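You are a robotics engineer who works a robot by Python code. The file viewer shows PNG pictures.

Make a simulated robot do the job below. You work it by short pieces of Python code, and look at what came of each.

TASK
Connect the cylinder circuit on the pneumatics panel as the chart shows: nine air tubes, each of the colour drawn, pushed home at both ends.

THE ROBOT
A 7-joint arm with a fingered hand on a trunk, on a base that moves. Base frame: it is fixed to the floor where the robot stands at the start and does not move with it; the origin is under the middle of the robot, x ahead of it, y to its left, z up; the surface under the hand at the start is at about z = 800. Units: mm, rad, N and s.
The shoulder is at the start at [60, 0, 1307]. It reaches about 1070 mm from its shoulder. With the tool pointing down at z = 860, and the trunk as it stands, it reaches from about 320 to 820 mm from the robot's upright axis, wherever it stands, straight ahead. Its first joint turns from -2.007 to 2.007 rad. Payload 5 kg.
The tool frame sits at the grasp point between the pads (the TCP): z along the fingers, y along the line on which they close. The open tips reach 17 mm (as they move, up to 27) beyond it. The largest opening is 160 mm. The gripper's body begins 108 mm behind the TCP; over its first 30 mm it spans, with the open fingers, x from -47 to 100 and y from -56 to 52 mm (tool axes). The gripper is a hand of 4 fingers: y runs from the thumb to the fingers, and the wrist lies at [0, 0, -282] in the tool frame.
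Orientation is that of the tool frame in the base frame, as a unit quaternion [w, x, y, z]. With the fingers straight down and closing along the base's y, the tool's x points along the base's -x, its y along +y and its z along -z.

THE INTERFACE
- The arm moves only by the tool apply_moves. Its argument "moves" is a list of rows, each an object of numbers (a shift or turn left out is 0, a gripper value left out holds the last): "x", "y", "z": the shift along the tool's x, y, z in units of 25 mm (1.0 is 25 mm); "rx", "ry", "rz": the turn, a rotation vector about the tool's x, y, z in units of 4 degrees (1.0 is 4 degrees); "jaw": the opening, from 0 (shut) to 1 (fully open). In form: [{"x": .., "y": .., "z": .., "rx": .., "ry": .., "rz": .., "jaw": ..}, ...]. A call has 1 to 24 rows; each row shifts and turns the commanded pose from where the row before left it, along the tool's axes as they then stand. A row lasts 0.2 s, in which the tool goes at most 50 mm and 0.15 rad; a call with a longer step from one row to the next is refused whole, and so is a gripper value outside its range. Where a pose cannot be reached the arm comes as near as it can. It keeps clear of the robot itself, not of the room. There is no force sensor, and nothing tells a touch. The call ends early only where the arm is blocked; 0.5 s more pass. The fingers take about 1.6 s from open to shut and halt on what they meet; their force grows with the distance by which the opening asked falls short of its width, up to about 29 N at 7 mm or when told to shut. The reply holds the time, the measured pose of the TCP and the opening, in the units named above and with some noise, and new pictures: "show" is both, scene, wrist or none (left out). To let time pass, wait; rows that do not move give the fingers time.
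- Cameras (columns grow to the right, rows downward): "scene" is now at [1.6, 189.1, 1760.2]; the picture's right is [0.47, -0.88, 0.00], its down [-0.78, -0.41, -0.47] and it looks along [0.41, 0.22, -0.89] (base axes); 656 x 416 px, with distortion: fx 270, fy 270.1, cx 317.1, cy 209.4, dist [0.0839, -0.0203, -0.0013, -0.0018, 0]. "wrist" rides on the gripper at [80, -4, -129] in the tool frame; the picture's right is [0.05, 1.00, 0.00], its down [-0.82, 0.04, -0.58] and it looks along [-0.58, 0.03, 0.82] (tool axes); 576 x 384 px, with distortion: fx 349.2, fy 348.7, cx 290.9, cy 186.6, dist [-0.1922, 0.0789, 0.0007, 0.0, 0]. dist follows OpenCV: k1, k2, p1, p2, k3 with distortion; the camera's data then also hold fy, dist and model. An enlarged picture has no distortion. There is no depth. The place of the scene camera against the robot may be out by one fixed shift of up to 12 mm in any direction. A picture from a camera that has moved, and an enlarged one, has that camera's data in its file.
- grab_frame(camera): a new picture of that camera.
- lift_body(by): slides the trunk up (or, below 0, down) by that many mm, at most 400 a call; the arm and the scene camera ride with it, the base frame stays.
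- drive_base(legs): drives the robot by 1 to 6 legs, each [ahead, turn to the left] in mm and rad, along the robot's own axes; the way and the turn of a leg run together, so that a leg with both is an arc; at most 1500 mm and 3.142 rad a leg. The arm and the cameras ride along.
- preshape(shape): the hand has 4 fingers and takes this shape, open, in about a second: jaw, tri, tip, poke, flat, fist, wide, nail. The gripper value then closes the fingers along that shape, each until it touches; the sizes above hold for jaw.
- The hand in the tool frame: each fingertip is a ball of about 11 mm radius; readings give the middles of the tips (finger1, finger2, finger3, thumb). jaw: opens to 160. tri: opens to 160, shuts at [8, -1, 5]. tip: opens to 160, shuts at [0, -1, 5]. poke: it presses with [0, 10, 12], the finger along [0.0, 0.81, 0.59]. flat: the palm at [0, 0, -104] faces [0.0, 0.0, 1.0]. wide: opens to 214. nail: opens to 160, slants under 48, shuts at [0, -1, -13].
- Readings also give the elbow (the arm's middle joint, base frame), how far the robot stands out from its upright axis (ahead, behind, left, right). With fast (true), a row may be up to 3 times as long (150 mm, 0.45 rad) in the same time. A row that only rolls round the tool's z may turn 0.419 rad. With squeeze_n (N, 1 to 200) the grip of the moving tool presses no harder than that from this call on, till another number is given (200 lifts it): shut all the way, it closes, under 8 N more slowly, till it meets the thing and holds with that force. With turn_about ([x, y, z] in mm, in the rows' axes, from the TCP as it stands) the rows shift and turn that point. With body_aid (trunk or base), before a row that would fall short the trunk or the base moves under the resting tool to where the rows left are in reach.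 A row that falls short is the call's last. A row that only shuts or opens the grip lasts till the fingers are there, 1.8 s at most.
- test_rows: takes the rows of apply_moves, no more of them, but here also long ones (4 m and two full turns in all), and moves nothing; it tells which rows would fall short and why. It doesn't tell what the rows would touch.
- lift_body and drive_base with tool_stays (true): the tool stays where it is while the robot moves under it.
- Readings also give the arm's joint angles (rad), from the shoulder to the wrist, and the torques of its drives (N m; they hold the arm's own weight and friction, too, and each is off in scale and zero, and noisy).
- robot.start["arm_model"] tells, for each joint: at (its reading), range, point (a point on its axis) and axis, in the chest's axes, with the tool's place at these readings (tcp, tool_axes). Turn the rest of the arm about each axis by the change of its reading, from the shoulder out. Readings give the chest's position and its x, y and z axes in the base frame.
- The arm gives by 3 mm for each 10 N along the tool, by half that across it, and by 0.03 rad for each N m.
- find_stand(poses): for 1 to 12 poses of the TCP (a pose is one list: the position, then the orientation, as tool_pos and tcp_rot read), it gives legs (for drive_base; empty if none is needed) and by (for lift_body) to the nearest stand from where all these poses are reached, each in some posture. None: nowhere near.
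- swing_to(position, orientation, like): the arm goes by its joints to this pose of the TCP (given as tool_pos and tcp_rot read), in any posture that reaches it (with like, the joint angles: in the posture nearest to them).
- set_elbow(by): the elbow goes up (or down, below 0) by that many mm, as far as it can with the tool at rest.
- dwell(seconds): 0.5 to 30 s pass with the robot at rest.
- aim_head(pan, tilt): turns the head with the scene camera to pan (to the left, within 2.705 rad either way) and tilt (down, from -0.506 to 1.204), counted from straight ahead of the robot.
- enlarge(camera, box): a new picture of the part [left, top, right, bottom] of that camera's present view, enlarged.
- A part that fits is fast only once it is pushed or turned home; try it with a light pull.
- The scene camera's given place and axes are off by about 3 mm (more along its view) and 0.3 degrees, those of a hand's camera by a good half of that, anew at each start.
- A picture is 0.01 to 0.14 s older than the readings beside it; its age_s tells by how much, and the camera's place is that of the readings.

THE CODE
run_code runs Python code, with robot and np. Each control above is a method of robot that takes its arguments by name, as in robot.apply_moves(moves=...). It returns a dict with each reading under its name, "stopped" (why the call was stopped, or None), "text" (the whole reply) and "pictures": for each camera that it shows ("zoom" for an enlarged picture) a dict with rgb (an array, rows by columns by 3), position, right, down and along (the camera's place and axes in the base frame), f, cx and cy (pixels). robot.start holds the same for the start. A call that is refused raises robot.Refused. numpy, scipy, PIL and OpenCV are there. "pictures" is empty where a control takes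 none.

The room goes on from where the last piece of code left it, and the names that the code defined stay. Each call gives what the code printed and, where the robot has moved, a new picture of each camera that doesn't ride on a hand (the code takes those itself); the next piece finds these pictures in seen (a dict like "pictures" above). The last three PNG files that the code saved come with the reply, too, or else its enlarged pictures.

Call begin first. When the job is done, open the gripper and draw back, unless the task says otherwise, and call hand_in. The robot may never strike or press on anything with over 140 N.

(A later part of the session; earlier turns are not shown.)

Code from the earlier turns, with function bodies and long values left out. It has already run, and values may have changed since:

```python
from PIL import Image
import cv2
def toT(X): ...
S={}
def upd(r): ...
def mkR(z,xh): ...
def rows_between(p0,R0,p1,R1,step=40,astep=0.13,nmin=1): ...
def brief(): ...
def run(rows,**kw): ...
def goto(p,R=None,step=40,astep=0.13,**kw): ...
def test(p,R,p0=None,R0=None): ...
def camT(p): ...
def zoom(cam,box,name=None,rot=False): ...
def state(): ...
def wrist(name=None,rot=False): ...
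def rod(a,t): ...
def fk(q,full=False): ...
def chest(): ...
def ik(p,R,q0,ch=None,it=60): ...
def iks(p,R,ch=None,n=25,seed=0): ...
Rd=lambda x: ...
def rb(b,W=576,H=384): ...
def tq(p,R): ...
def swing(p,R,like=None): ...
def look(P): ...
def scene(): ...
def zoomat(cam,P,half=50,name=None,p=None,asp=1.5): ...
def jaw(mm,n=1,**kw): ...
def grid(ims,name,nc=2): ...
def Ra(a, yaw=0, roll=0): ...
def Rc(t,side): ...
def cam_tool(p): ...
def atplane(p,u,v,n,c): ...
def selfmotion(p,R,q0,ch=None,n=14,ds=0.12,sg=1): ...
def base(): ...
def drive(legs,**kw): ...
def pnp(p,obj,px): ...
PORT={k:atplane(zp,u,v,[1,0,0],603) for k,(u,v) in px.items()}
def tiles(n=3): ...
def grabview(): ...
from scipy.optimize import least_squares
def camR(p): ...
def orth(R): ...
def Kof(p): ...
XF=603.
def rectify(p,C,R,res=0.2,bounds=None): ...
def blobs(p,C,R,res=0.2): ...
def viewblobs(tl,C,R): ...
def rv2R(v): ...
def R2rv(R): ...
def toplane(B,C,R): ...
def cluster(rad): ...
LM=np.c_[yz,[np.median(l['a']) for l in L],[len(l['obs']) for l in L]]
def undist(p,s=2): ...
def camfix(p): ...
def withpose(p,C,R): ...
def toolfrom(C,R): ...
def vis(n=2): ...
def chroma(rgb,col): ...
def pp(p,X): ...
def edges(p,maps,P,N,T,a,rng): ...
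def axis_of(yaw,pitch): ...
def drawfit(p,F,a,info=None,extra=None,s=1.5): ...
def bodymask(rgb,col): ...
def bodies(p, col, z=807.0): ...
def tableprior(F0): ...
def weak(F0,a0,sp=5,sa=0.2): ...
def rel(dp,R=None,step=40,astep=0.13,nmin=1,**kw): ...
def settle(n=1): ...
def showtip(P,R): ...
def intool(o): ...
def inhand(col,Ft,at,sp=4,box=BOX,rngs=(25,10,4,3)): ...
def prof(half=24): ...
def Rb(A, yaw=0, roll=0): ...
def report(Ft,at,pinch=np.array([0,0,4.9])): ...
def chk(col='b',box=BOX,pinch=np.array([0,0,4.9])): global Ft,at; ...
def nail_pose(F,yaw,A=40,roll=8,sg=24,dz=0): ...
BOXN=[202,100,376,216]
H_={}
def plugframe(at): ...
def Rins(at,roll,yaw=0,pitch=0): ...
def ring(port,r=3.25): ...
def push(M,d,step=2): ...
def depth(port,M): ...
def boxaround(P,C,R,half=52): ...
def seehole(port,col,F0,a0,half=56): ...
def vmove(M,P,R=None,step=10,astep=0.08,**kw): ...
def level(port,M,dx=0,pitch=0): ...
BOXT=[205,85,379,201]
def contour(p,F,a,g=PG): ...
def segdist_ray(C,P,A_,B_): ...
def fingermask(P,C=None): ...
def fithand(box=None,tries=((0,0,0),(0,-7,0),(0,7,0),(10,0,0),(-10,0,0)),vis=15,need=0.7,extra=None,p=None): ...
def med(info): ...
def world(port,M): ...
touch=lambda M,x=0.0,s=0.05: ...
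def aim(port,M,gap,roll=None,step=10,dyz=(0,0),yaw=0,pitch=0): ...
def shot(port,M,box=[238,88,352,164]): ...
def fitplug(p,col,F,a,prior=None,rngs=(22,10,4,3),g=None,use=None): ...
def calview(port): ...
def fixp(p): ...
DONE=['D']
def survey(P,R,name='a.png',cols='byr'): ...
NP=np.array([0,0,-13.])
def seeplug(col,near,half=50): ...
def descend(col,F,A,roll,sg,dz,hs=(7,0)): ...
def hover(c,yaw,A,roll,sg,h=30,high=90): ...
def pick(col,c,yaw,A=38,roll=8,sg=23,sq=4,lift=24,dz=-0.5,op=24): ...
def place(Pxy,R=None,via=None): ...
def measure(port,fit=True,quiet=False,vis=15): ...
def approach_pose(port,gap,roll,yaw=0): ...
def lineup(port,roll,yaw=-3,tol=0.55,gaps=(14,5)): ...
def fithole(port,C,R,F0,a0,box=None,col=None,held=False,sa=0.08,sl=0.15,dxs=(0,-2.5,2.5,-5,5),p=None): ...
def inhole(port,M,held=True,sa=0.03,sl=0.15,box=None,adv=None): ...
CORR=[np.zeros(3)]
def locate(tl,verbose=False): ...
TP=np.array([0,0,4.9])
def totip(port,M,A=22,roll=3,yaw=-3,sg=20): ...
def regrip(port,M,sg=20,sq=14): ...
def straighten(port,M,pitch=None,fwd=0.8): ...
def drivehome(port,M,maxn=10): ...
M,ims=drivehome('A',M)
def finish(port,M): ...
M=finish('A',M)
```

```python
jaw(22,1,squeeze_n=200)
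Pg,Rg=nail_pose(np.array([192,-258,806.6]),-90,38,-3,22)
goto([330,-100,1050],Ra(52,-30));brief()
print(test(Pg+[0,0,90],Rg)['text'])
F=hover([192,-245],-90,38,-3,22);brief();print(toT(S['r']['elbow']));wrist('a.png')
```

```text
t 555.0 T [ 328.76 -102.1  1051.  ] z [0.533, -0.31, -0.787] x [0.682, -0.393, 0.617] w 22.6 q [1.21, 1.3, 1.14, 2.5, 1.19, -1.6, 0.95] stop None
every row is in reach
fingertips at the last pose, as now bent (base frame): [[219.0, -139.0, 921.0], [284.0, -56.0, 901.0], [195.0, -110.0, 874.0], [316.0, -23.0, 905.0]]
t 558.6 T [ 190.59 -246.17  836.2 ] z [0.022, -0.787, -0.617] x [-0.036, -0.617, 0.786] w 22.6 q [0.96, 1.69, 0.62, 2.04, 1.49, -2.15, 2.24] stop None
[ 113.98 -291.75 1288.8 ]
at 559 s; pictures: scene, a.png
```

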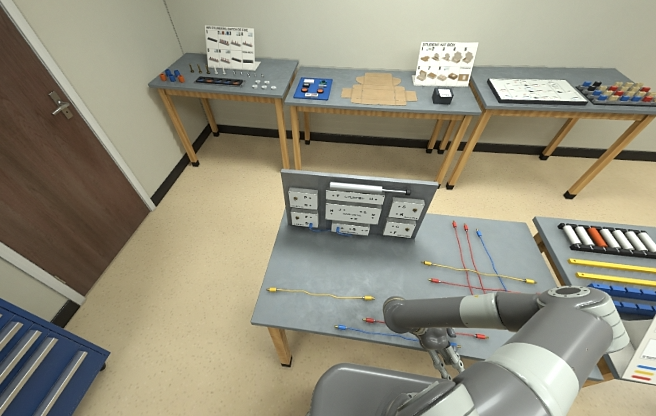

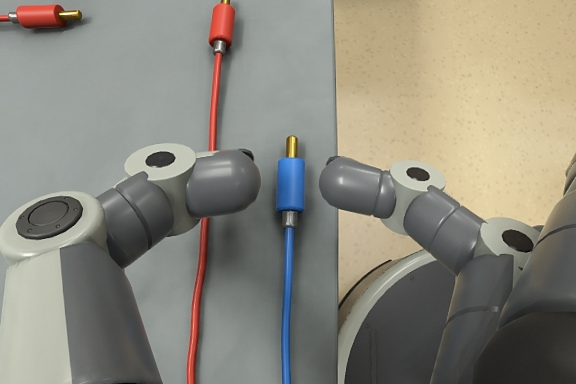

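```python
def grab(col,F,A,roll,sg,sq=4,lift=24,dz=-0.5):
    o=descend(col,F,A,roll,sg,dz);Ft,at=intool(o)
    H_.update(F=Ft,a=at,col=col,box=BOXN if A<60 else [202,112,376,228],P=NP,k=1.0);ims=[drawfit(o['p'],o['F'],o['a'],o['info'],s=1)]
    r=jaw(0,1,squeeze_n=sq);rel([0,0,lift],step=8)
    H_['F']=Ft-1.0*at+np.array([-1,0,1.]);fithand();ims.append(cv2.resize(H_['img'],(576,384)))
    rp=report(H_['F'],H_['a'],NP);print('  held',rp,H_['n'],'w',S['r']['width'])
    if rp['off']>14 or S['r']['width']<2 or H_['n'][0]<0.5*H_['n'][1]: grid(ims,'a.png');raise RuntimeError('not held')
    return ims
def checkheld():
    fithand();rp=report(H_['F'],H_['a'],NP);print('  held',rp,H_['n'],'w',S['r']['width'])
    if rp['off']>14 or S['r']['width']<2 or H_['n'][0]<0.5*H_['n'][1]: grid([cv2.resize(H_['img'],(576,384)),wrist()['rgb']],'a.png');raise RuntimeError('not held')
ims=grab('b',F,38,-3,22)
rel([10,15,50],step=15);goto([330,-60,890],Ra(38,-40,0),step=20,astep=0.08);checkheld()
P1,R1=approach_pose('B',70,-5,-3);goto(P1+[0,0,8],R1,step=20,astep=0.08);checkheld()
M=lineup('B',-12);ims+=[cv2.resize(H_['img'],(576,384)),wrist()['rgb']];grid(ims,'a.png')
```

```text
plug [ 190.28 -258.57  807.12] -90.0 88 move [ -1.52   0.07 -24.07]
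  plug [ 189.78 -258.9   807.51] -89.9 80 move [ 0.34  0.87 -6.61]
  left over [ 0.3  -0.36  0.09] 85
  held {'A': 37.8, 'yaw': -0.7, 'sg': 22.1, 'off': 3.7, 'y': 0.3} (60, 61) w 9.4
  held {'A': 40.1, 'yaw': -1.9, 'sg': 22.1, 'off': 4.0, 'y': 0.3} (61, 61) w 8.9
  held {'A': 40.9, 'yaw': -2.2, 'sg': 22.4, 'off': 4.6, 'y': 0.1} (60, 61) w 7.9
  t570.9 tip-port [-72.53   0.43  10.8 ] yaw/pitch [-2.9  0.7] marks 13 0.5 | hand [40.9, -2.2, 22.3, 4.6, 0.1] (60, 61) w 7.9 tq4 -0.22
  t572.9 tip-port [-14.56   0.3    1.59] yaw/pitch [-3.8 -0.5] marks 15 0.22 | hand [40.9, -1.1, 22.5, 4.6, 0.2] (54, 61) w 7.5 tq4 -1.84
  t573.8 tip-port [-4.76  0.22 -0.78] yaw/pitch [-2.7  0. ] marks 15 0.18 | hand [40.9, -1.2, 22.5, 4.7, 0.3] (57, 62) w 7.5 tq4 -1.48
  t574.4 tip-port [-2.82 -0.88 -0.05] yaw/pitch [-2.8  0.1] marks 14 0.2 | hand [40.9, -1.2, 22.5, 4.7, 0.3] (57, 61) w 7.5 tq4 -2.12
  t574.9 tip-port [-2.87  0.23 -0.15] yaw/pitch [-2.7  0.1] marks 14 0.2 | hand [40.9, -1.2, 22.5, 4.6, 0.3] (58, 62) w 7.5 tq4 -2.14
  f1 [582.98  19.21 859.2 ]
at 575 s; pictures: scene, a.png
```

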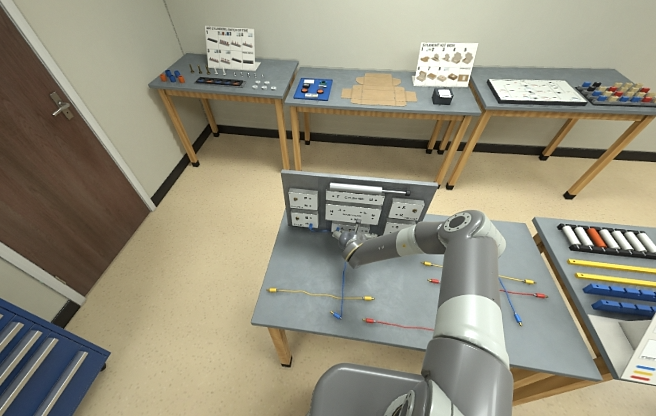

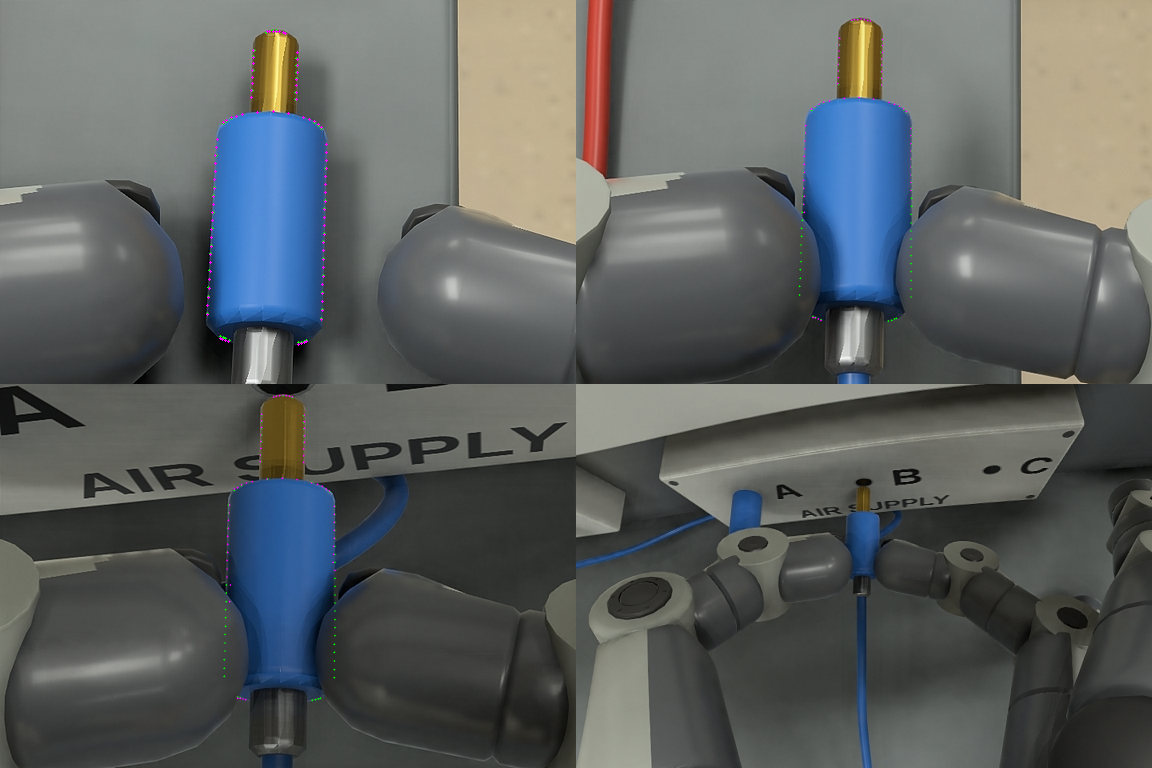

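```python
BOXN=[202,93,376,209]
def seat(port,M,want=5.0,sq=None):
    ims=[];e=M['e'];push(M,[-e[0]+2.2,-e[1],-e[2]]);M=inhole(port,M);ims.append(M['img']);sg0=report(M['tR'].T@(M['F']-M['tp']),M['tR'].T@M['a'],NP)['sg']
    if sq: run([dict(jaw=0)]+[dict(x=0)],squeeze_n=sq)
    for k in range(3):
        d0=M['d'];push(M,[2,0,0]);M=inhole(port,M);sg=report(M['tR'].T@(M['F']-M['tp']),M['tR'].T@M['a'],NP)['sg']
        if M['d']>want or sg0-sg>2.5 or (M['d']-d0<0.4 and M['d']>2.8): break
    ims.append(M['img']);return M,ims
def letgo(port,M,op=19):
    push(M,[-0.7,0,-1.0]);jaw(op,2,squeeze_n=200);return inhole(port,M,held=False,sa=0.2,sl=0.4)
M,ims=seat('B',M,sq=7);M=letgo('B',M);ims.append(M['img']);ims.append(wrist()['rgb']);grid(ims,'a.png')
```

```text
t575.8 depth 2.0 hand moved [ 4.88 -0.06 -0.51] off [0.09 0.03] yaw/pitch [-3.2  2. ] marks 14 | [42.9, -1.2, 22.4, 5.1, 0.3] 43 12 w 7.1 tq4 -2.4
  t576.7 depth 2.5 hand moved [ 1.75 -0.82  0.25] off [0.05 0.03] yaw/pitch [-2.4  3.7] marks 14 | [44.3, -2.3, 20.9, 6.3, 0.3] 36 13 w 7.0 tq4 -2.88
  t577.4 depth 2.5 hand moved [ 2.77 -0.22  0.84] off [ 0.04 -0.01] yaw/pitch [-3.2  6.7] marks 14 | [47.5, -2.1, 17.7, 8.6, 0.2] 26 13 w 6.9 tq4 -2.56
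  t579.5 depth 2.2 hand moved [-0.89 -0.17 -1.12] off [-0.01  0.15] yaw/pitch [-3.2 10.1] marks 14 | [50.8, -2.8, 17.9, 9.2, 0.2] 70 13 w 19.3 tq4 -2.22
at 579 s; pictures: scene, a.png
```

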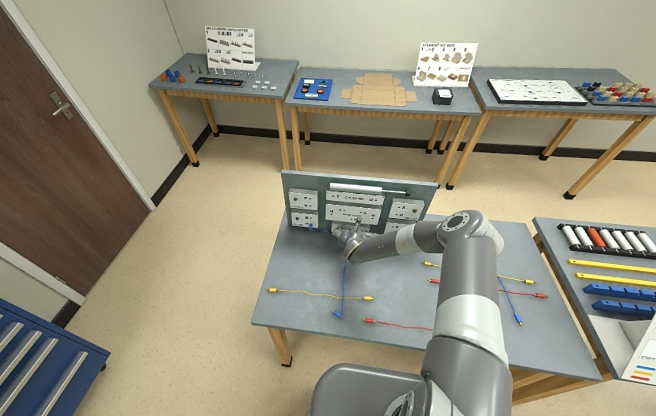

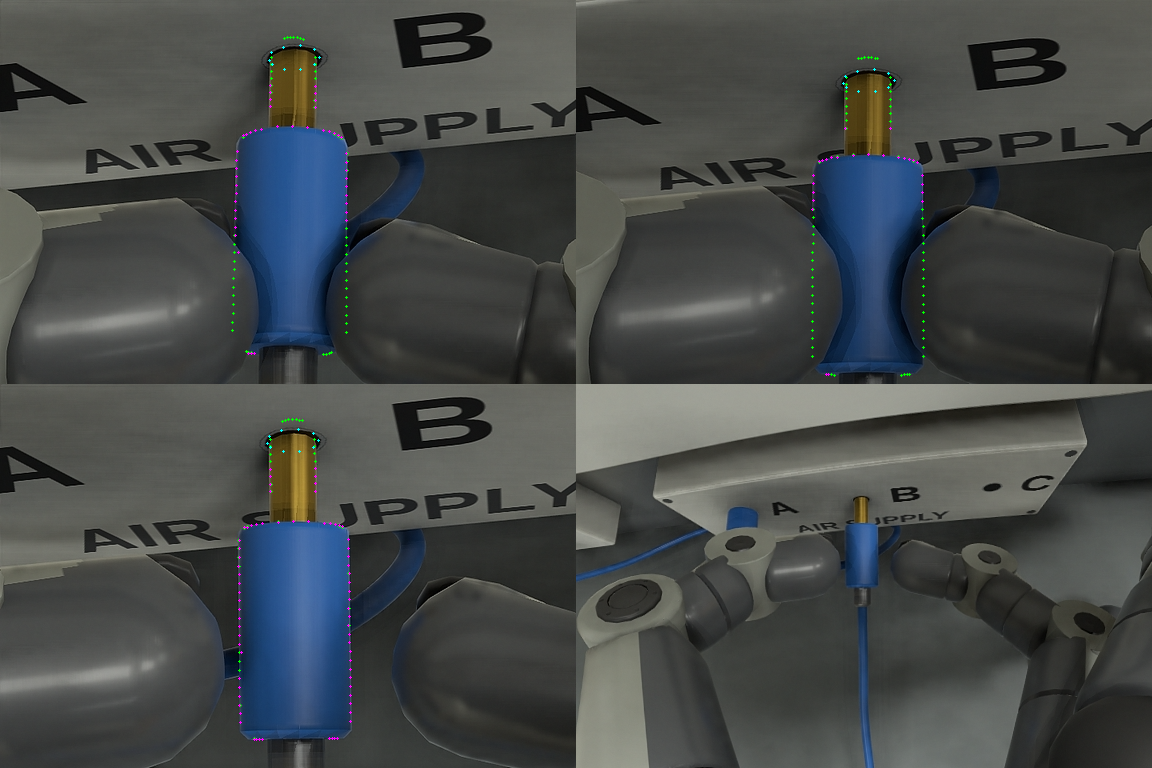

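```python
def tipstage(port,M,A=22,roll=3,sg=20):
    M=totip(port,M,A=A,roll=roll,sg=sg)
    if M['info']['n']<40: grid([M['img'],wrist()['rgb']],'a.png');raise RuntimeError('plug not found in the hole')
    Rt=M['Rt'];ims=[M['img']]
    for k in range(4):
        Pc=M['F']-sg*M['a'];e=Pc-Rt@TP-M['tp']
        if k>0 and np.linalg.norm(e[1:])<0.9 and abs(e[0])<1.5: break
        vmove(M,M['tp']+e,Rt,step=8);settle();M=inhole(port,M,held=False,sa=0.3,sl=0.4)
        if M['info']['n']<35: grid([M['img'],wrist()['rgb']],'a.png');raise RuntimeError('plug lost')
    pitch=float(np.degrees(np.arcsin(M['a'][2])))
    jaw(0,1,squeeze_n=6);run([dict(jaw=0)]+[dict(x=0)],squeeze_n=14);M=inhole(port,M,held=False,sa=0.06,sl=0.3)
    M=straighten(port,M,pitch=pitch+0.5);M,im2=drivehome(port,M);ims+=im2
    if M['d']>13: M=finish(port,M);ims.append(M['img'])
    else: ims.append(wrist()['rgb'])
    grid(ims,'a.png');return M
M=tipstage('B',M,roll=-5)
```

```text
t586.8 depth 2.4 hand moved [-3.15  0.81  2.32] off [-0.03  0.53] yaw/pitch [-3.3 12.7] marks 9 | [34.8, -1.0, 27.5, 34.3, 2.6] 66 13 w 26.1 tq4 -0.07
  t588.6 depth 2.2 hand moved [ 15.06  -1.   -31.9 ] off [-0.01  0.94] yaw/pitch [-3.3 12.9] marks 9 | [35.0, -1.0, 19.6, 0.2, -0.7] 69 13 w 26.1 tq4 -0.18
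  t590.8 depth 2.8 hand moved [0.06 0.27 0.13] off [-0.01  0.21] yaw/pitch [-0.7 13.7] marks 9 | [35.6, -3.6, 20.0, 0.9, 1.1] 35 13 w 8.3 tq4 -0.35
  t592.4 depth 2.3 hand moved [-0.51  0.32 -0.27] off [0.08 0.18] yaw/pitch [-0.5 -0.5] marks 11 | [34.4, -2.9, 20.0, 0.6, 0.9] 35 13 w 8.1 tq4 -1.61
  t593.2 depth 4.2 hand moved [ 2.17 -0.13 -0.29] off [0.05 0.08] yaw/pitch [-0.3 -0.7] marks 11 | [34.3, -3.2, 19.7, 0.3, 1.0] 31 13 w 8.2 tq4 -2.98
  t593.8 depth 6.9 hand moved [ 2.77 -0.02 -0.17] off [0.06 0.05] yaw/pitch [-0.4 -0.3] marks 10 | [34.6, -3.0, 19.6, 0.4, 0.9] 27 13 w 8.4 tq4 -3.72
  t594.4 depth 8.1 hand moved [1.53 0.27 0.25] off [0.15 0.07] yaw/pitch [-0.7 -0.3] marks 10 | [34.9, -2.8, 19.3, 0.7, 1.0] 27 13 w 8.4 tq4 -5.49
  t594.9 depth 9.4 hand moved [ 1.44 -0.07 -0.28] off [0.14 0.06] yaw/pitch [-0.7  0. ] marks 10 | [35.3, -2.8, 19.1, 0.5, 1.0] 27 13 w 8.5 tq4 -6.87
  t595.4 depth 10.1 hand moved [ 1.1   0.11 -0.36] off [0.15 0.05] yaw/pitch [-0.7  0.4] marks 10 | [35.8, -2.8, 18.7, 0.3, 1.0] 25 13 w 8.8 tq4 -8.36
  t596.2 depth 14.2 hand moved [ 4.16 -0.24 -0.04] off [0.08 0.  ] yaw/pitch [-0.3  0.9] marks 8 | [36.1, -3.3, 18.7, 0.4, 1.1] 25 13 w 9.4 tq4 -7.72
  t596.8 depth 14.4 hand moved [ 0.4   0.16 -0.12] off [0.13 0.03] yaw/pitch [-0.3  1.3] marks 8 | [36.5, -3.4, 18.5, 0.4, 1.2] 25 13 w 9.4 tq4 -8.41
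  t597.6 depth 14.5 hand moved [-0.99 -0.41  0.29] off [0.08 0.04] yaw/pitch [-0.2  1.6] marks 8 | [36.6, -3.5, 19.5, 0.8, 0.9] 29 13 w 8.9 tq4 -2.15
  t601.1 depth 14.3 hand moved [-11.8    0.16  22.97] off [0.02 0.13] yaw/pitch [-0.6  1.4] marks 10 | [36.4, -3.0, 30.6, 23.9, 2.4] 59 13 w 20.2 tq4 -1.42
B HOME ['D', 'A', 'B']
at 601 s; pictures: scene, a.png
```

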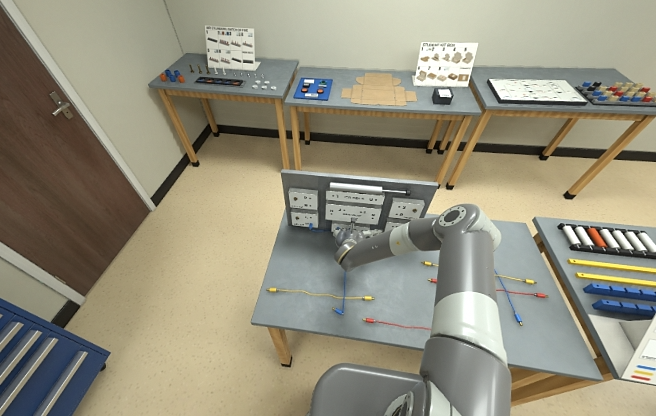

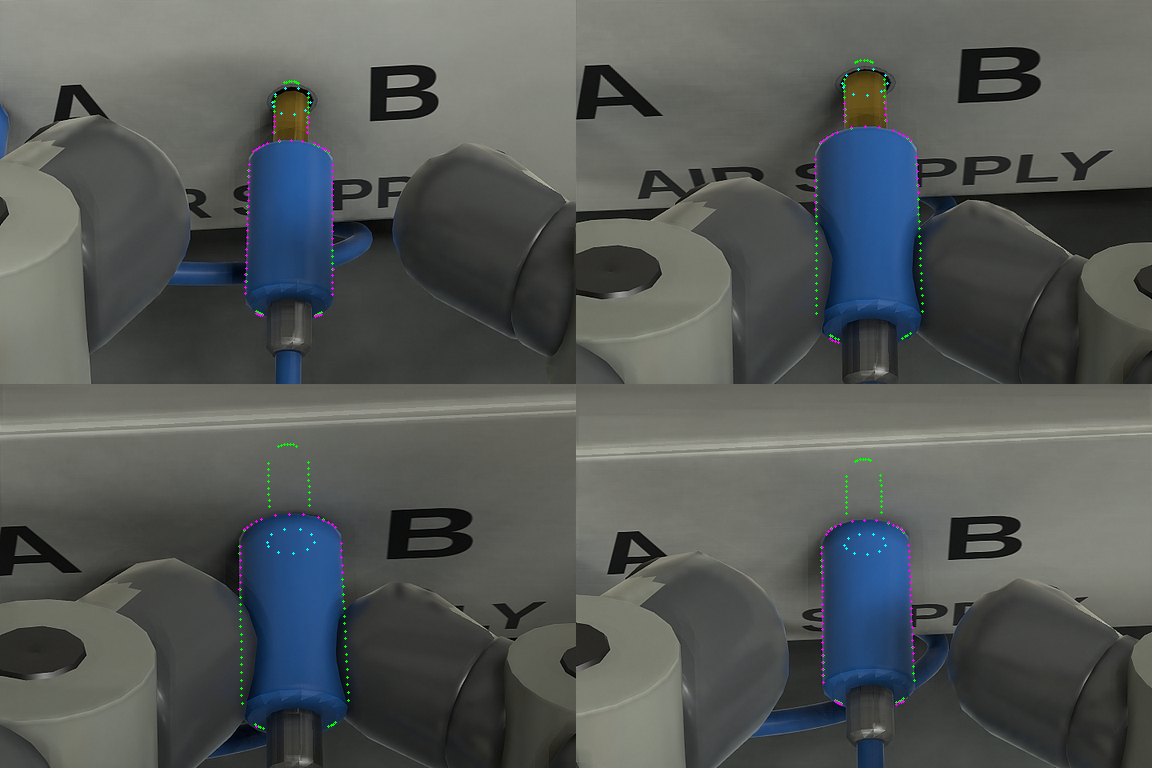

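```python
def leave():
    rel([-55,0,25],step=20);upd(robot.preshape(shape='nail'))
leave();o_=survey([350,130,1020],Ra(55,0))
```

```text
t 605.2 T [ 348.9   126.98 1024.4 ] z [0.569, 0.008, -0.822] x [0.822, -0.001, 0.569] w 160.0 q [0.52, 1.02, 0.88, 2.4, 1.05, -1.14, 0.97] stop None
b [246.76 148.48] 71
y [ 505.81 -202.83] 87
y [315.04  39.31] -85
r [230.89  31.54] 89
at 605 s; pictures: scene, a.png
```

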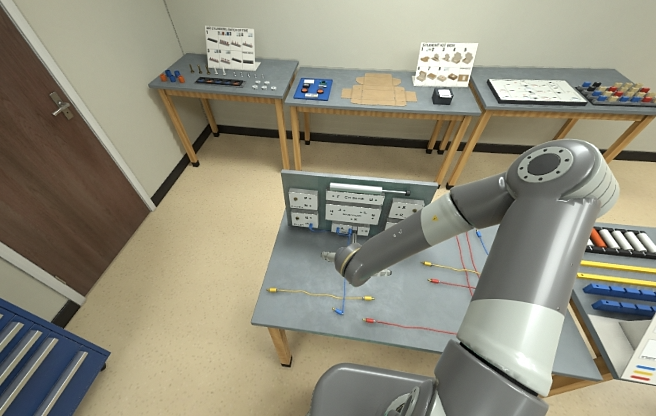

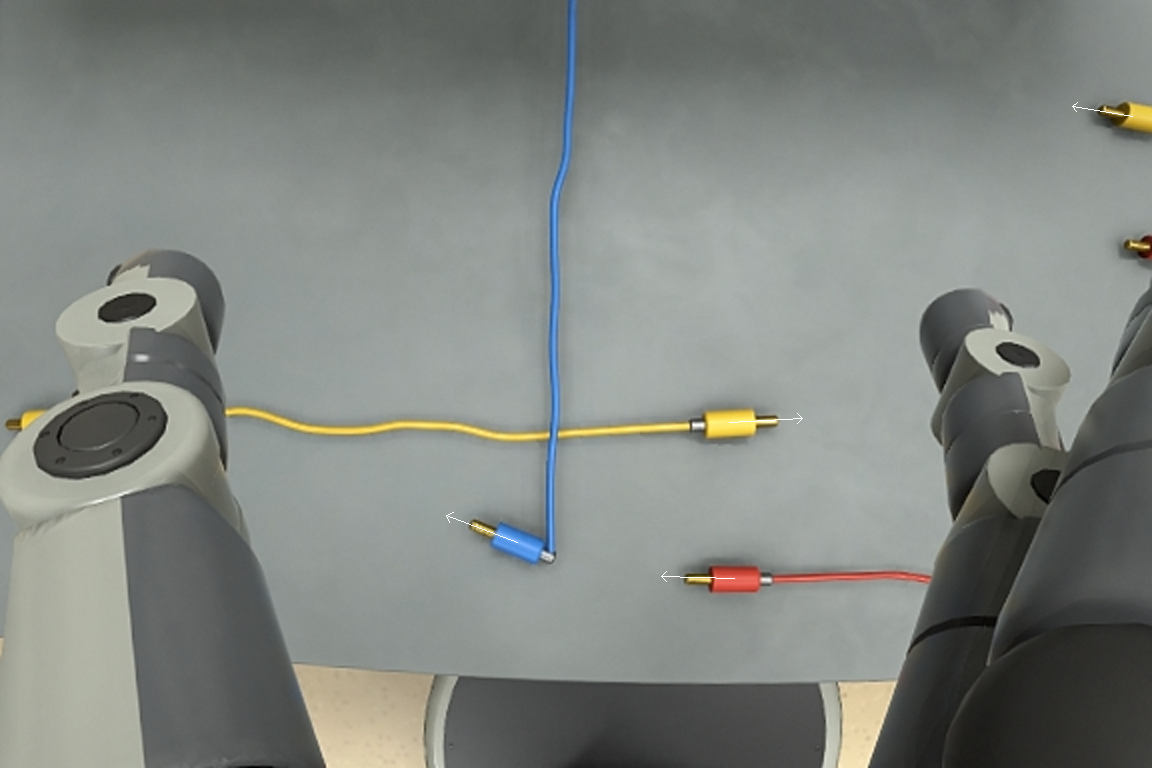

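```python
jaw(24,1,squeeze_n=200);F=hover([246.8,148.5],69,38,8,20);ims=grab('b',F,38,8,20)
rel([15,0,40],step=15);goto([330,30,880],Ra(38,30,4),step=20,astep=0.08);checkheld()
goto([470,-10,910],Ra(38,0,4),step=20,astep=0.08);checkheld();ims.append(wrist()['rgb'])
P1,R1=approach_pose('K',45,4,-3);goto(P1+[0,-50,0],R1,step=20,astep=0.08);goto(P1,R1,step=15);checkheld()
M=lineup('K',4);ims+=[wrist()['rgb']];grid(ims,'a.png')
```

```text
plug [251.34 160.7  807.1 ] 69.5 88 move [  3.13   1.44 -22.39]
  plug [251.81 159.9  806.9 ] 69.4 88 move [-0.68  0.63 -6.02]
  left over [ 0.21 -0.72 -2.44] 80
  held {'A': 39.3, 'yaw': 0.4, 'sg': 19.0, 'off': 6.7, 'y': -0.3} (54, 55) w 4.6
  held {'A': 44.6, 'yaw': -0.4, 'sg': 18.6, 'off': 8.0, 'y': -0.2} (49, 54) w 4.5
  held {'A': 45.3, 'yaw': -0.6, 'sg': 18.6, 'off': 8.1, 'y': -0.2} (51, 53) w 4.4
  held {'A': 47.0, 'yaw': -0.7, 'sg': 18.4, 'off': 8.4, 'y': -0.2} (46, 53) w 4.4
  t625.5 tip-port [-47.96   1.56   6.26] yaw/pitch [-2.5  1.7] marks 23 0.15 | hand [47.0, -0.7, 18.4, 8.4, -0.2] (45, 53) w 4.4 tq4 0.03
  t627.3 tip-port [-13.32  -1.35  -0.47] yaw/pitch [-3.7 -0.4] marks 27 0.05 | hand [46.7, -0.4, 18.4, 8.2, -0.3] (38, 53) w 4.4 tq4 -1.12
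  t628.1 tip-port [-4.67  0.59  0.58] yaw/pitch [-2.6  0.3] marks 20 0.06 | hand [46.9, -0.6, 18.4, 8.3, -0.3] (45, 53) w 4.4 tq4 -0.91
  t628.6 tip-port [-2.46  0.11 -0.97] yaw/pitch [-2.7  0.1] marks 20 0.07 | hand [46.6, -0.6, 18.4, 8.3, -0.3] (45, 53) w 4.4 tq4 -1.08
  t629.3 tip-port [-2.35 -0.1  -0.94] yaw/pitch [-2.7  0. ] marks 20 0.06 | hand [46.6, -0.6, 18.5, 8.4, -0.3] (45, 53) w 4.4 tq4 -0.94
  t629.9 tip-port [-2.75 -0.19  0.39] yaw/pitch [-2.8  0.3] marks 20 0.06 | hand [46.8, -0.4, 18.4, 8.4, -0.3] (43, 53) w 4.4 tq4 -1.19
  f1 [589.88  22.35 967.06]
at 630 s; pictures: scene, a.png
```

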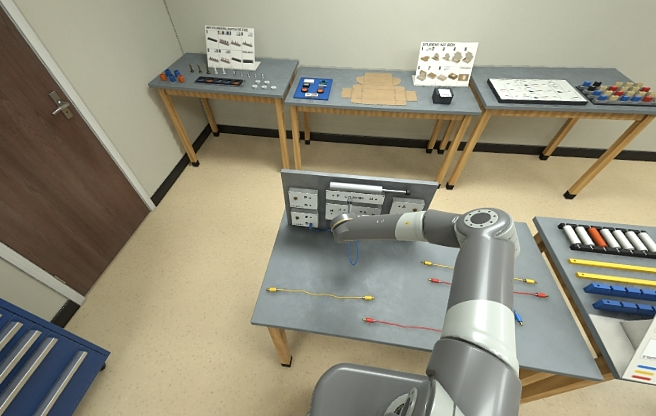

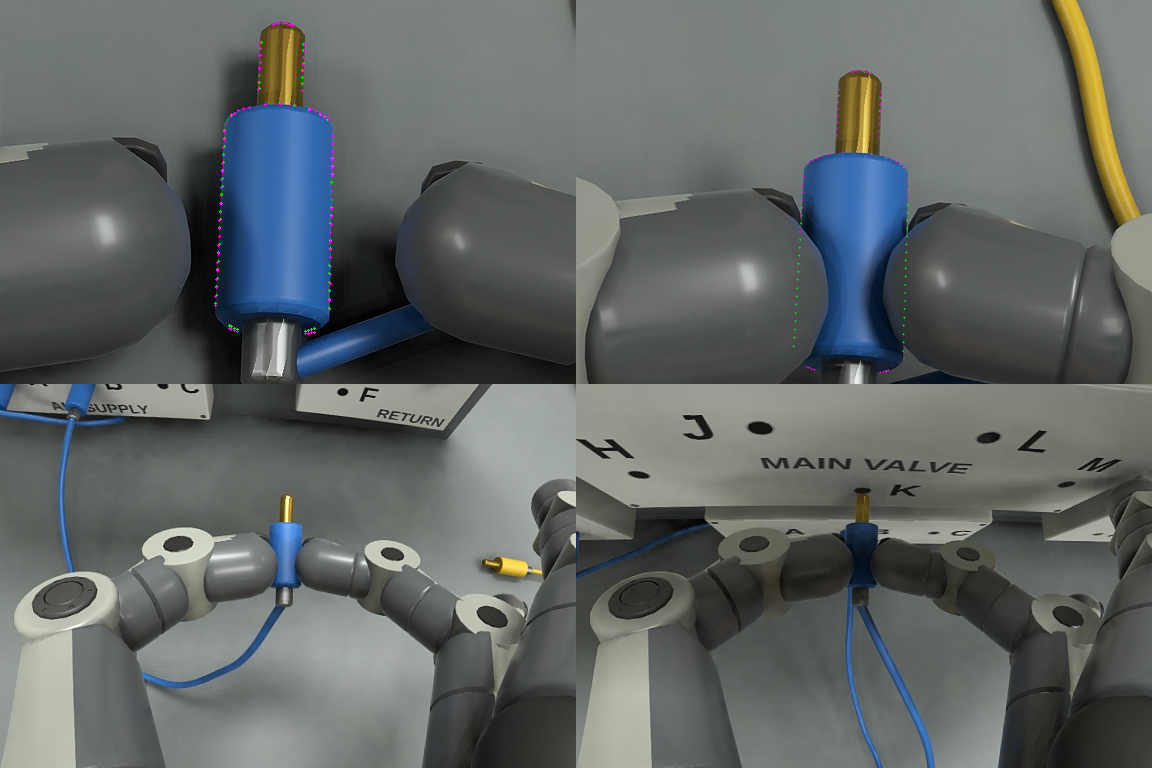

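```python
M=lineup('K',2,yaw=-6,tol=0.6)
M,ims=seat('K',M,want=2.9);M=letgo('K',M);ims.append(M['img']);ims.append(wrist()['rgb']);grid(ims,'a.png')
```

```text
t629.9 tip-port [-2.75 -0.19  0.36] yaw/pitch [-2.7  0.3] marks 20 0.06 | hand [46.8, -0.5, 18.4, 8.4, -0.3] (44, 53) w 4.4 tq4 -1.19
  t630.7 tip-port [-3.06  0.06  0.74] yaw/pitch [-5.6 -0.2] marks 20 0.06 | hand [46.9, -0.7, 18.4, 8.3, -0.2] (52, 53) w 4.4 tq4 -0.95
  t631.2 tip-port [-2.97  0.26  0.69] yaw/pitch [-5.5 -0.1] marks 20 0.06 | hand [47.0, -0.7, 18.4, 8.3, -0.2] (52, 53) w 4.4 tq4 -1.14
  t631.7 tip-port [-2.88  0.5  -0.88] yaw/pitch [-5.5 -0.4] marks 21 0.06 | hand [46.8, -0.7, 18.4, 8.3, -0.2] (52, 53) w 4.4 tq4 -0.99
  t632.2 tip-port [-1.71 -0.38 -1.28] yaw/pitch [-5.8 -0.8] marks 21 0.06 | hand [46.3, -0.5, 18.5, 8.4, -0.3] (49, 53) w 4.4 tq4 -0.61
  t633.2 tip-port [-2.63 -0.35  0.22] yaw/pitch [-6.2 -0.2] marks 20 0.06 | hand [46.9, -0.5, 18.4, 8.3, -0.3] (50, 53) w 4.4 tq4 -1.49
  f1 [583.68  21.72 962.01]
  t634.0 depth 1.8 hand moved [4.41 0.47 0.68] off [0.17 0.04] yaw/pitch [-6.4 -1.4] marks 18 | [45.7, -0.4, 18.6, 8.5, -0.2] 38 13 w 4.4 tq4 -1.36
  t634.6 depth 2.5 hand moved [ 2.39  0.31 -0.05] off [0.2 0. ] yaw/pitch [-7.8  0.7] marks 17 | [47.8, 1.1, 16.6, 9.6, -0.4] 32 13 w 4.5 tq4 -2.19
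  t635.3 depth 2.3 hand moved [1.97 0.36 0.32] off [0.32 0.01] yaw/pitch [-8.9  2.1] marks 15 | [49.2, 2.3, 14.3, 10.5, -0.5] 31 13 w 4.5 tq4 -1.36
  t637.8 depth 2.1 hand moved [ 0.11 -0.07 -1.26] off [0.16 0.16] yaw/pitch [-3.8  7.7] marks 18 | [54.8, -2.7, 12.9, 11.6, 1.9] 58 13 w 19.2 tq4 -1.24
at 638 s; pictures: scene, a.png
```

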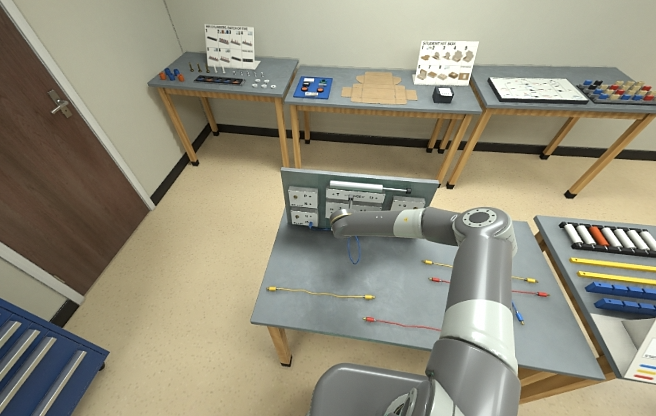

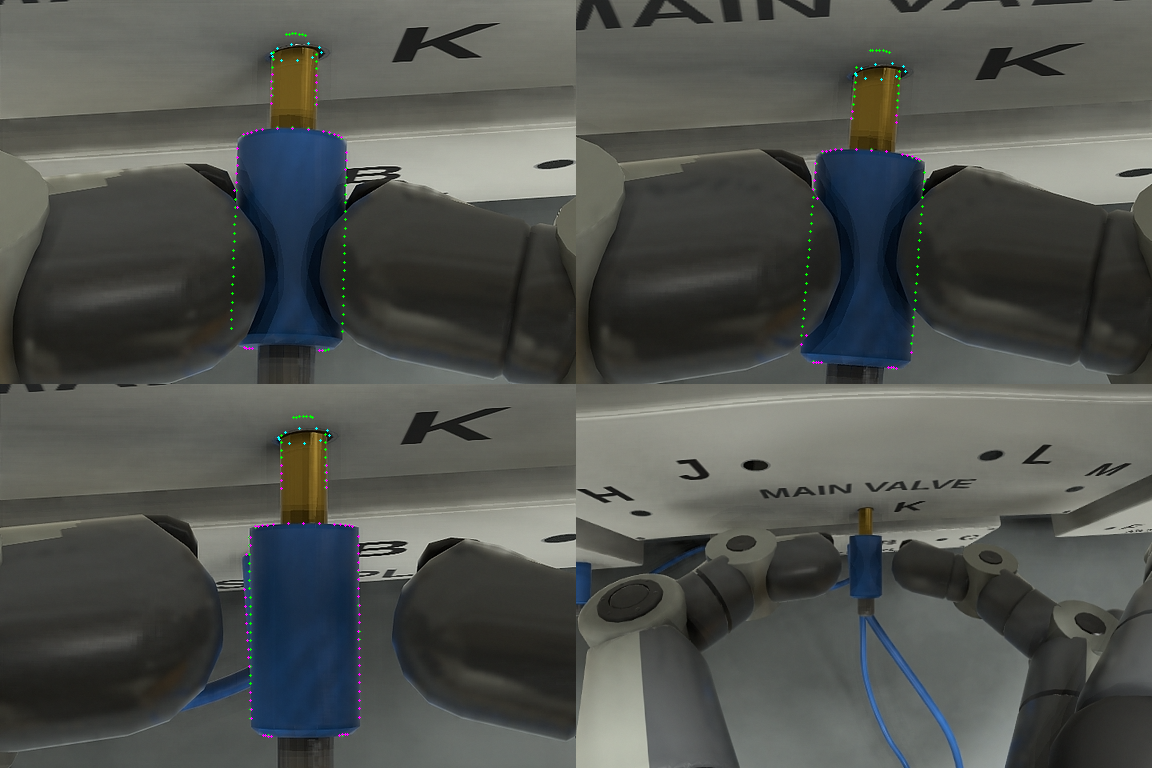

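```python
M=tipstage('K',M,roll=3)
```

```text
t645.7 depth 2.4 hand moved [-2.99  1.92  2.76] off [0.14 0.78] yaw/pitch [-3.4 11.8] marks 29 | [33.7, 1.3, 27.6, 33.3, -2.2] 73 13 w 27.6 tq4 0.84
  t647.8 depth 2.0 hand moved [ 14.52   0.22 -30.69] off [0.18 1.16] yaw/pitch [-3.4 11.3] marks 22 | [33.1, 1.0, 19.4, 0.3, 0.4] 73 13 w 27.6 tq4 0.76
  t650.1 depth 2.3 hand moved [ 0.    0.09 -0.03] off [0.16 0.34] yaw/pitch [-1.5 10.9] marks 20 | [32.9, -0.9, 19.5, 0.4, 1.4] 36 13 w 10.6 tq4 0.84
  t651.8 depth 2.8 hand moved [ 0.39  0.24 -0.99] off [0.02 0.12] yaw/pitch [-0.6 -0.5] marks 21 | [33.0, -0.3, 19.4, 0.1, 1.4] 37 13 w 10.7 tq4 -0.36
  t652.3 depth 4.5 hand moved [ 1.95 -0.43  0.14] off [-0.03  0.07] yaw/pitch [-0.1 -1. ] marks 22 | [32.7, -0.7, 19.2, 0.1, 1.4] 32 13 w 11.1 tq4 -2.45
  t652.9 depth 7.7 hand moved [3.26 0.29 0.24] off [0.03 0.05] yaw/pitch [-0.5 -1.1] marks 22 | [32.6, -0.3, 19.2, 0.3, 1.4] 28 13 w 11.2 tq4 -2.59
  t653.3 depth 7.9 hand moved [ 0.52  0.15 -0.34] off [0.06 0.03] yaw/pitch [-0.7 -1.1] marks 22 | [32.7, -0.0, 18.8, 0.0, 1.5] 27 13 w 11.7 tq4 -3.99
  t653.8 depth 8.9 hand moved [ 1.54  0.22 -0.17] off [0.09 0.03] yaw/pitch [-0.7 -0.9] marks 23 | [33.0, -0.0, 18.3, 0.1, 1.7] 27 13 w 12.0 tq4 -5.68
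  t654.2 depth 9.9 hand moved [ 1.68 -0.31 -0.27] off [0.07 0.02] yaw/pitch [-0.1 -0.9] marks 23 | [33.0, -0.6, 17.6, 0.3, 1.7] 24 12 w 12.5 tq4 -6.66
  t654.8 depth 12.7 hand moved [ 2.84 -0.16 -0.16] off [0.05 0.  ] yaw/pitch [ 0.5 -0.7] marks 23 | [33.3, -1.4, 17.6, 0.3, 1.7] 26 13 w 12.6 tq4 -7.51
  t655.5 depth 14.2 hand moved [ 1.47  0.16 -0.03] off [ 0.05 -0.  ] yaw/pitch [ 0.4 -0.2] marks 22 | [33.7, -1.6, 17.6, 0.2, 1.8] 26 13 w 12.4 tq4 -8.78
  t655.7 depth 14.3 hand moved [ 0.27  0.09 -0.14] off [0.06 0.01] yaw/pitch [0.3 0.1] marks 21 | [34.0, -1.7, 17.4, 0.2, 1.8] 24 13 w 12.5 tq4 -9.84
  t656.8 depth 14.3 hand moved [-1.24 -0.79  0.48] off [-0.03  0.03] yaw/pitch [1.  0.5] marks 22 | [34.2, -2.0, 18.6, 0.3, 1.3] 27 13 w 11.9 tq4 -1.91
  t660.7 depth 14.2 hand moved [-12.1   -0.64  22.2 ] off [-0.05  0.15] yaw/pitch [0.6 2.4] marks 27 | [36.0, -1.2, 29.7, 23.4, -0.7] 65 13 w 22.0 tq4 -0.95
K HOME ['D', 'A', 'B', 'K']
at 661 s; pictures: scene, a.png
```

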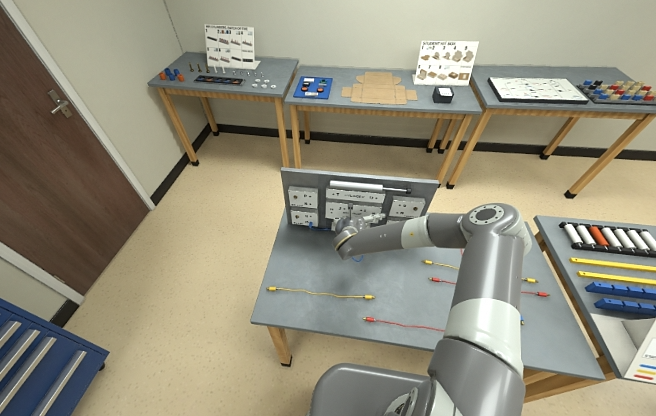

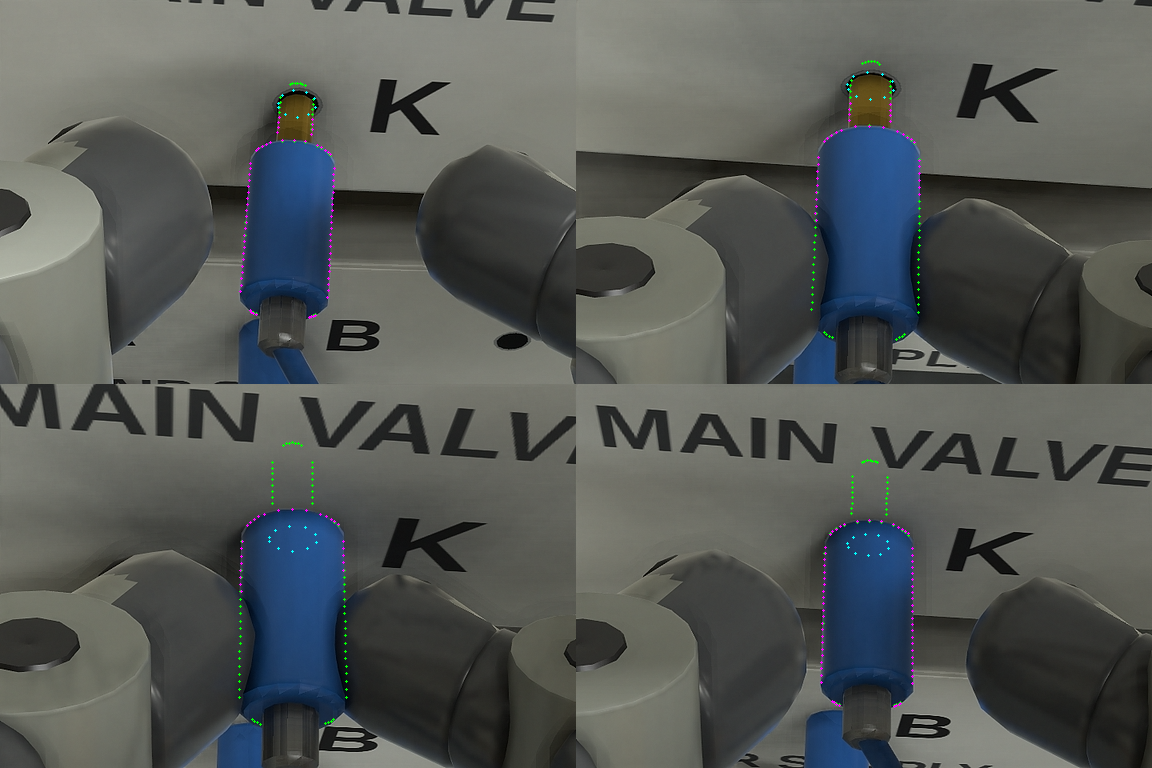

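```python
leave();goto([400,30,1240],Ra(55,0));brief()
def shift(dy,x=None):
    b=base();drive([[0,np.pi/2-b[2]]]);drive([[dy,0]]);b=base();drive([[0,-b[2]]])
    if x is not None: drive([[x-base()[0],0]])
shift(-150,-150);upd(robot.lift_body(by=-70));brief()
o_=survey([500,-380,1060],Ra(55,0));print(toT(S['r']['elbow']))
z_=zoomat('wrist',[460,-420,805],75,'b.png')
```

```text
t 665.0 T [ 398.3    29.98 1238.2 ] z [0.573, 0.001, -0.819] x [0.819, -0.009, 0.573] w 158.8 q [1.23, 0.69, 1.53, 2.34, 1.75, -0.83, 0.04] stop None
base [-186.08    6.12] 1.522 None
base [-193.06 -150.84] 1.522 None
base [-195.61 -146.54] -0.028 None
base [-150.84 -144.15] -0.023 None
t 677.6 T [ 438.65 -139.43 1170.5 ] z [0.573, -0.019, -0.82] x [0.819, -0.032, 0.573] w 158.8 q [1.22, 0.69, 1.53, 2.33, 1.75, -0.83, 0.04] stop None
t 679.9 T [ 497.4  -378.67 1059.3 ] z [0.573, 0.003, -0.819] x [0.819, -0.003, 0.573] w 158.8 q [1.4, 1.09, 1.22, 2.01, 1.62, -0.64, -0.66] stop None
b [ 701.41 -455.27] -175
b [ 321.88 -493.43] -174
y [ 710.2  -689.08] 6
y [ 506.54 -204.17] 84
y [ 481.93 -586.3 ] -94
y [ 474.47 -701.59] -6
r [ 428.28 -223.66] 88
r [ 427.71 -603.95] 88
r [ 358.78 -358.24] -176
r [ 347.87 -405.75] -179
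[   0.21 -487.34 1466.7 ]
at 680 s; pictures: scene, a.png, b.png
```

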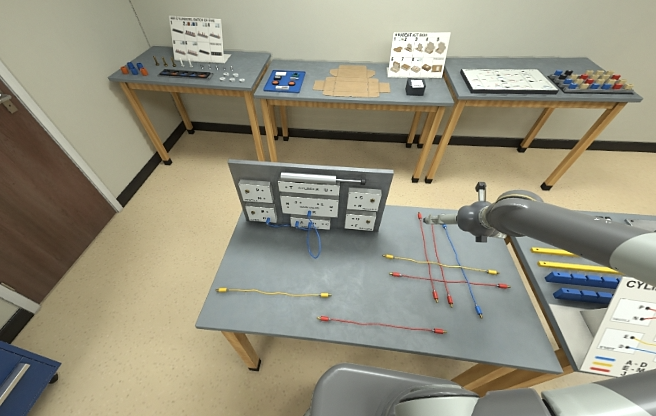

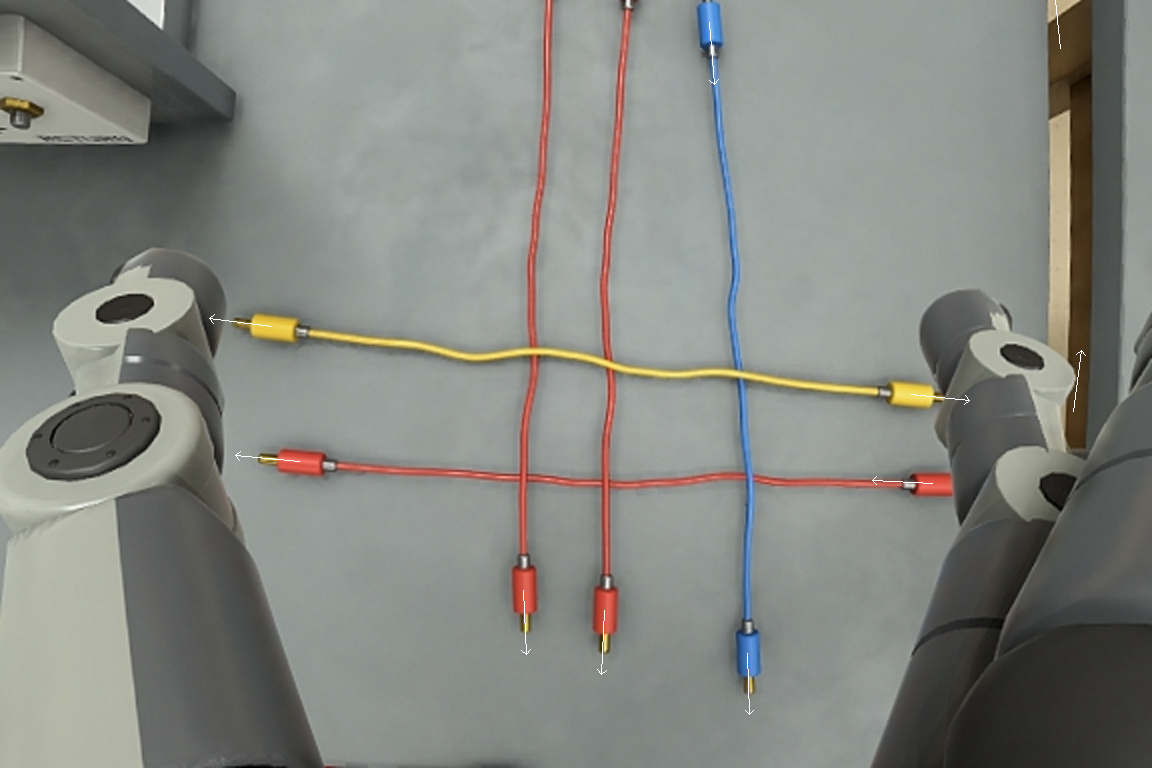

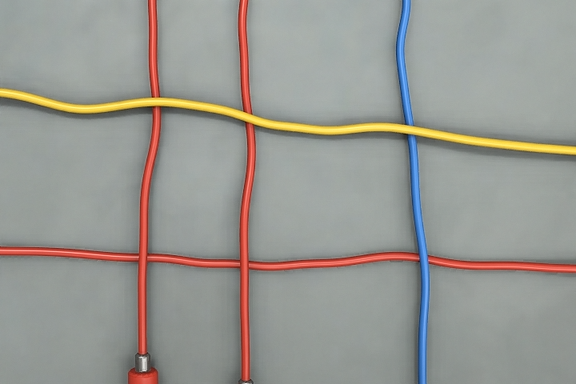

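```python
jaw(24,1,squeeze_n=200)
Pg,Rg=nail_pose(np.array([481,-599,806.6]),-94,38,8,22);print(test(Pg+[0,0,90],Rg)['text'])
F=hover([481.9,-586.3],-94,38,8,22);brief();print(toT(S['r']['elbow']))
o=seeplug('y',F-6*axis_of(np.radians(-94),0),half=56);print(o['F'],o['yaw'],o['info']['n'],med(o['info']));grid([drawfit(o['p'],o['F'],o['a'],o['info'],s=1),wrist()['rgb']],'a.png')
```

```text
every row is in reach
fingertips at the last pose, as now bent (base frame): [[668.0, -182.0, 943.0], [733.0, -107.0, 904.0], [639.0, -157.0, 897.0], [769.0, -76.0, 899.0]]
t 687.4 T [ 480.64 -586.55  832.7 ] z [-0.144, -0.781, -0.607] x [0.068, -0.62, 0.782] w 24.1 q [0.72, 1.61, 0.76, 1.08, 1.64, -1.66, 1.1] stop None
[ 213.22 -391.78 1253.2 ]
[ 480.51 -599.44  807.44] -93.05463656270348 87 [-0.08, -0.32, -0.4, -0.72, 0.1]
at 687 s; pictures: scene, a.png
```

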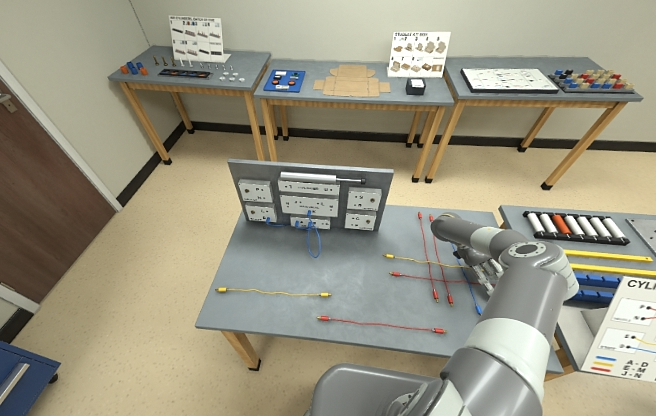

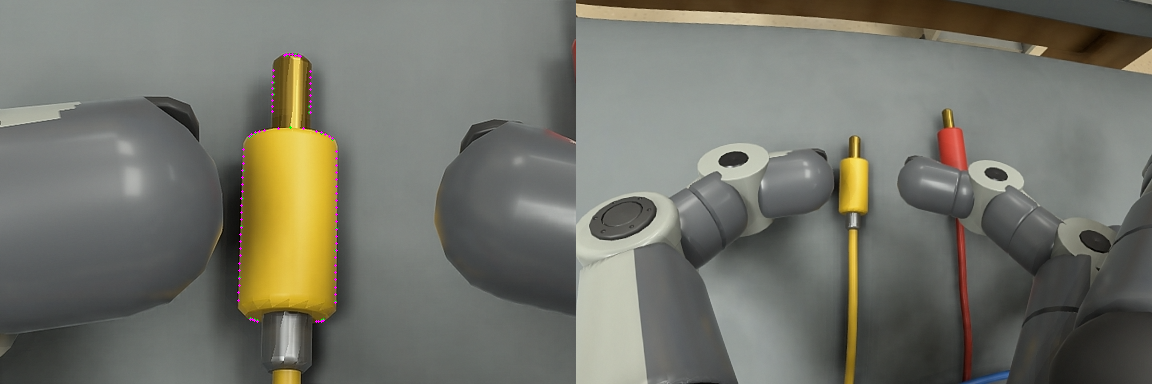

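```python
ims=grab('y',F,38,8,22)
rel([0,30,80],step=15);goto([420,-440,990],Ra(38,-70,4),step=20,astep=0.08);checkheld()
goto([330,-250,990],Ra(38,-35,4),step=20,astep=0.08);goto([320,0,950],Ra(38,0,4),step=20,astep=0.08);checkheld();brief()
goto([360,200,920],Ra(38,0,4),step=20);checkheld()
P1,R1=approach_pose('E',60,4,-4);goto(P1,R1,step=20,astep=0.08);checkheld();brief()
M=lineup('E',4,yaw=-5);ims+=[cv2.resize(H_['img'],(576,384)),wrist()['rgb']];grid(ims,'a.png')
```

```text
plug [ 480.5  -599.43  807.44] -93.1 87 move [ -1.21   1.53 -20.45]
  plug [ 479.84 -600.06  807.81] -92.9 83 move [-1.07 -0.01 -7.9 ]
  left over [ 0.33  0.83 -1.41] 87
  held {'A': 47.8, 'yaw': -1.5, 'sg': 20.7, 'off': 8.2, 'y': -0.4} (52, 56) w 5.5
  held {'A': 72.3, 'yaw': -0.7, 'sg': 16.8, 'off': 10.1, 'y': -0.5} (48, 55) w 5.1
  held {'A': 79.9, 'yaw': -0.6, 'sg': 15.5, 'off': 10.3, 'y': -0.5} (44, 54) w 5.1
t 699.8 T [ 342.65 -265.13  988.  ] z [0.588, -0.526, -0.614] x [0.516, -0.341, 0.786] w 5.1 q [0.8, 1.12, 0.84, 2.56, 1.28, -1.92, 1.61] stop None
  held {'A': 80.8, 'yaw': -0.5, 'sg': 15.5, 'off': 10.3, 'y': -0.5} (48, 54) w 5.1
  held {'A': 80.8, 'yaw': -0.5, 'sg': 15.5, 'off': 10.3, 'y': -0.5} (0, 45) w 0.1
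Traceback (most recent call last):
  File "code97", line 6, in <module>
    P1,R1=approach_pose('E',60,4,-4);goto(P1,R1,step=20,astep=0.08);checkheld();brief()
                                                                    ~~~~~~~~~^^
  File "code88", line 12, in checkheld
    if rp['off']>14 or S['r']['width']<2 or H_['n'][0]<0.5*H_['n'][1]: grid([cv2.resize(H_['img'],(576,384)),wrist()['rgb']],'a.png');raise RuntimeError('not held')
                                                                                                                                      ^^^^^^^^^^^^^^^^^^^^^^^^^^^^^^
RuntimeError: not held
at 711 s; pictures: scene, a.png
```

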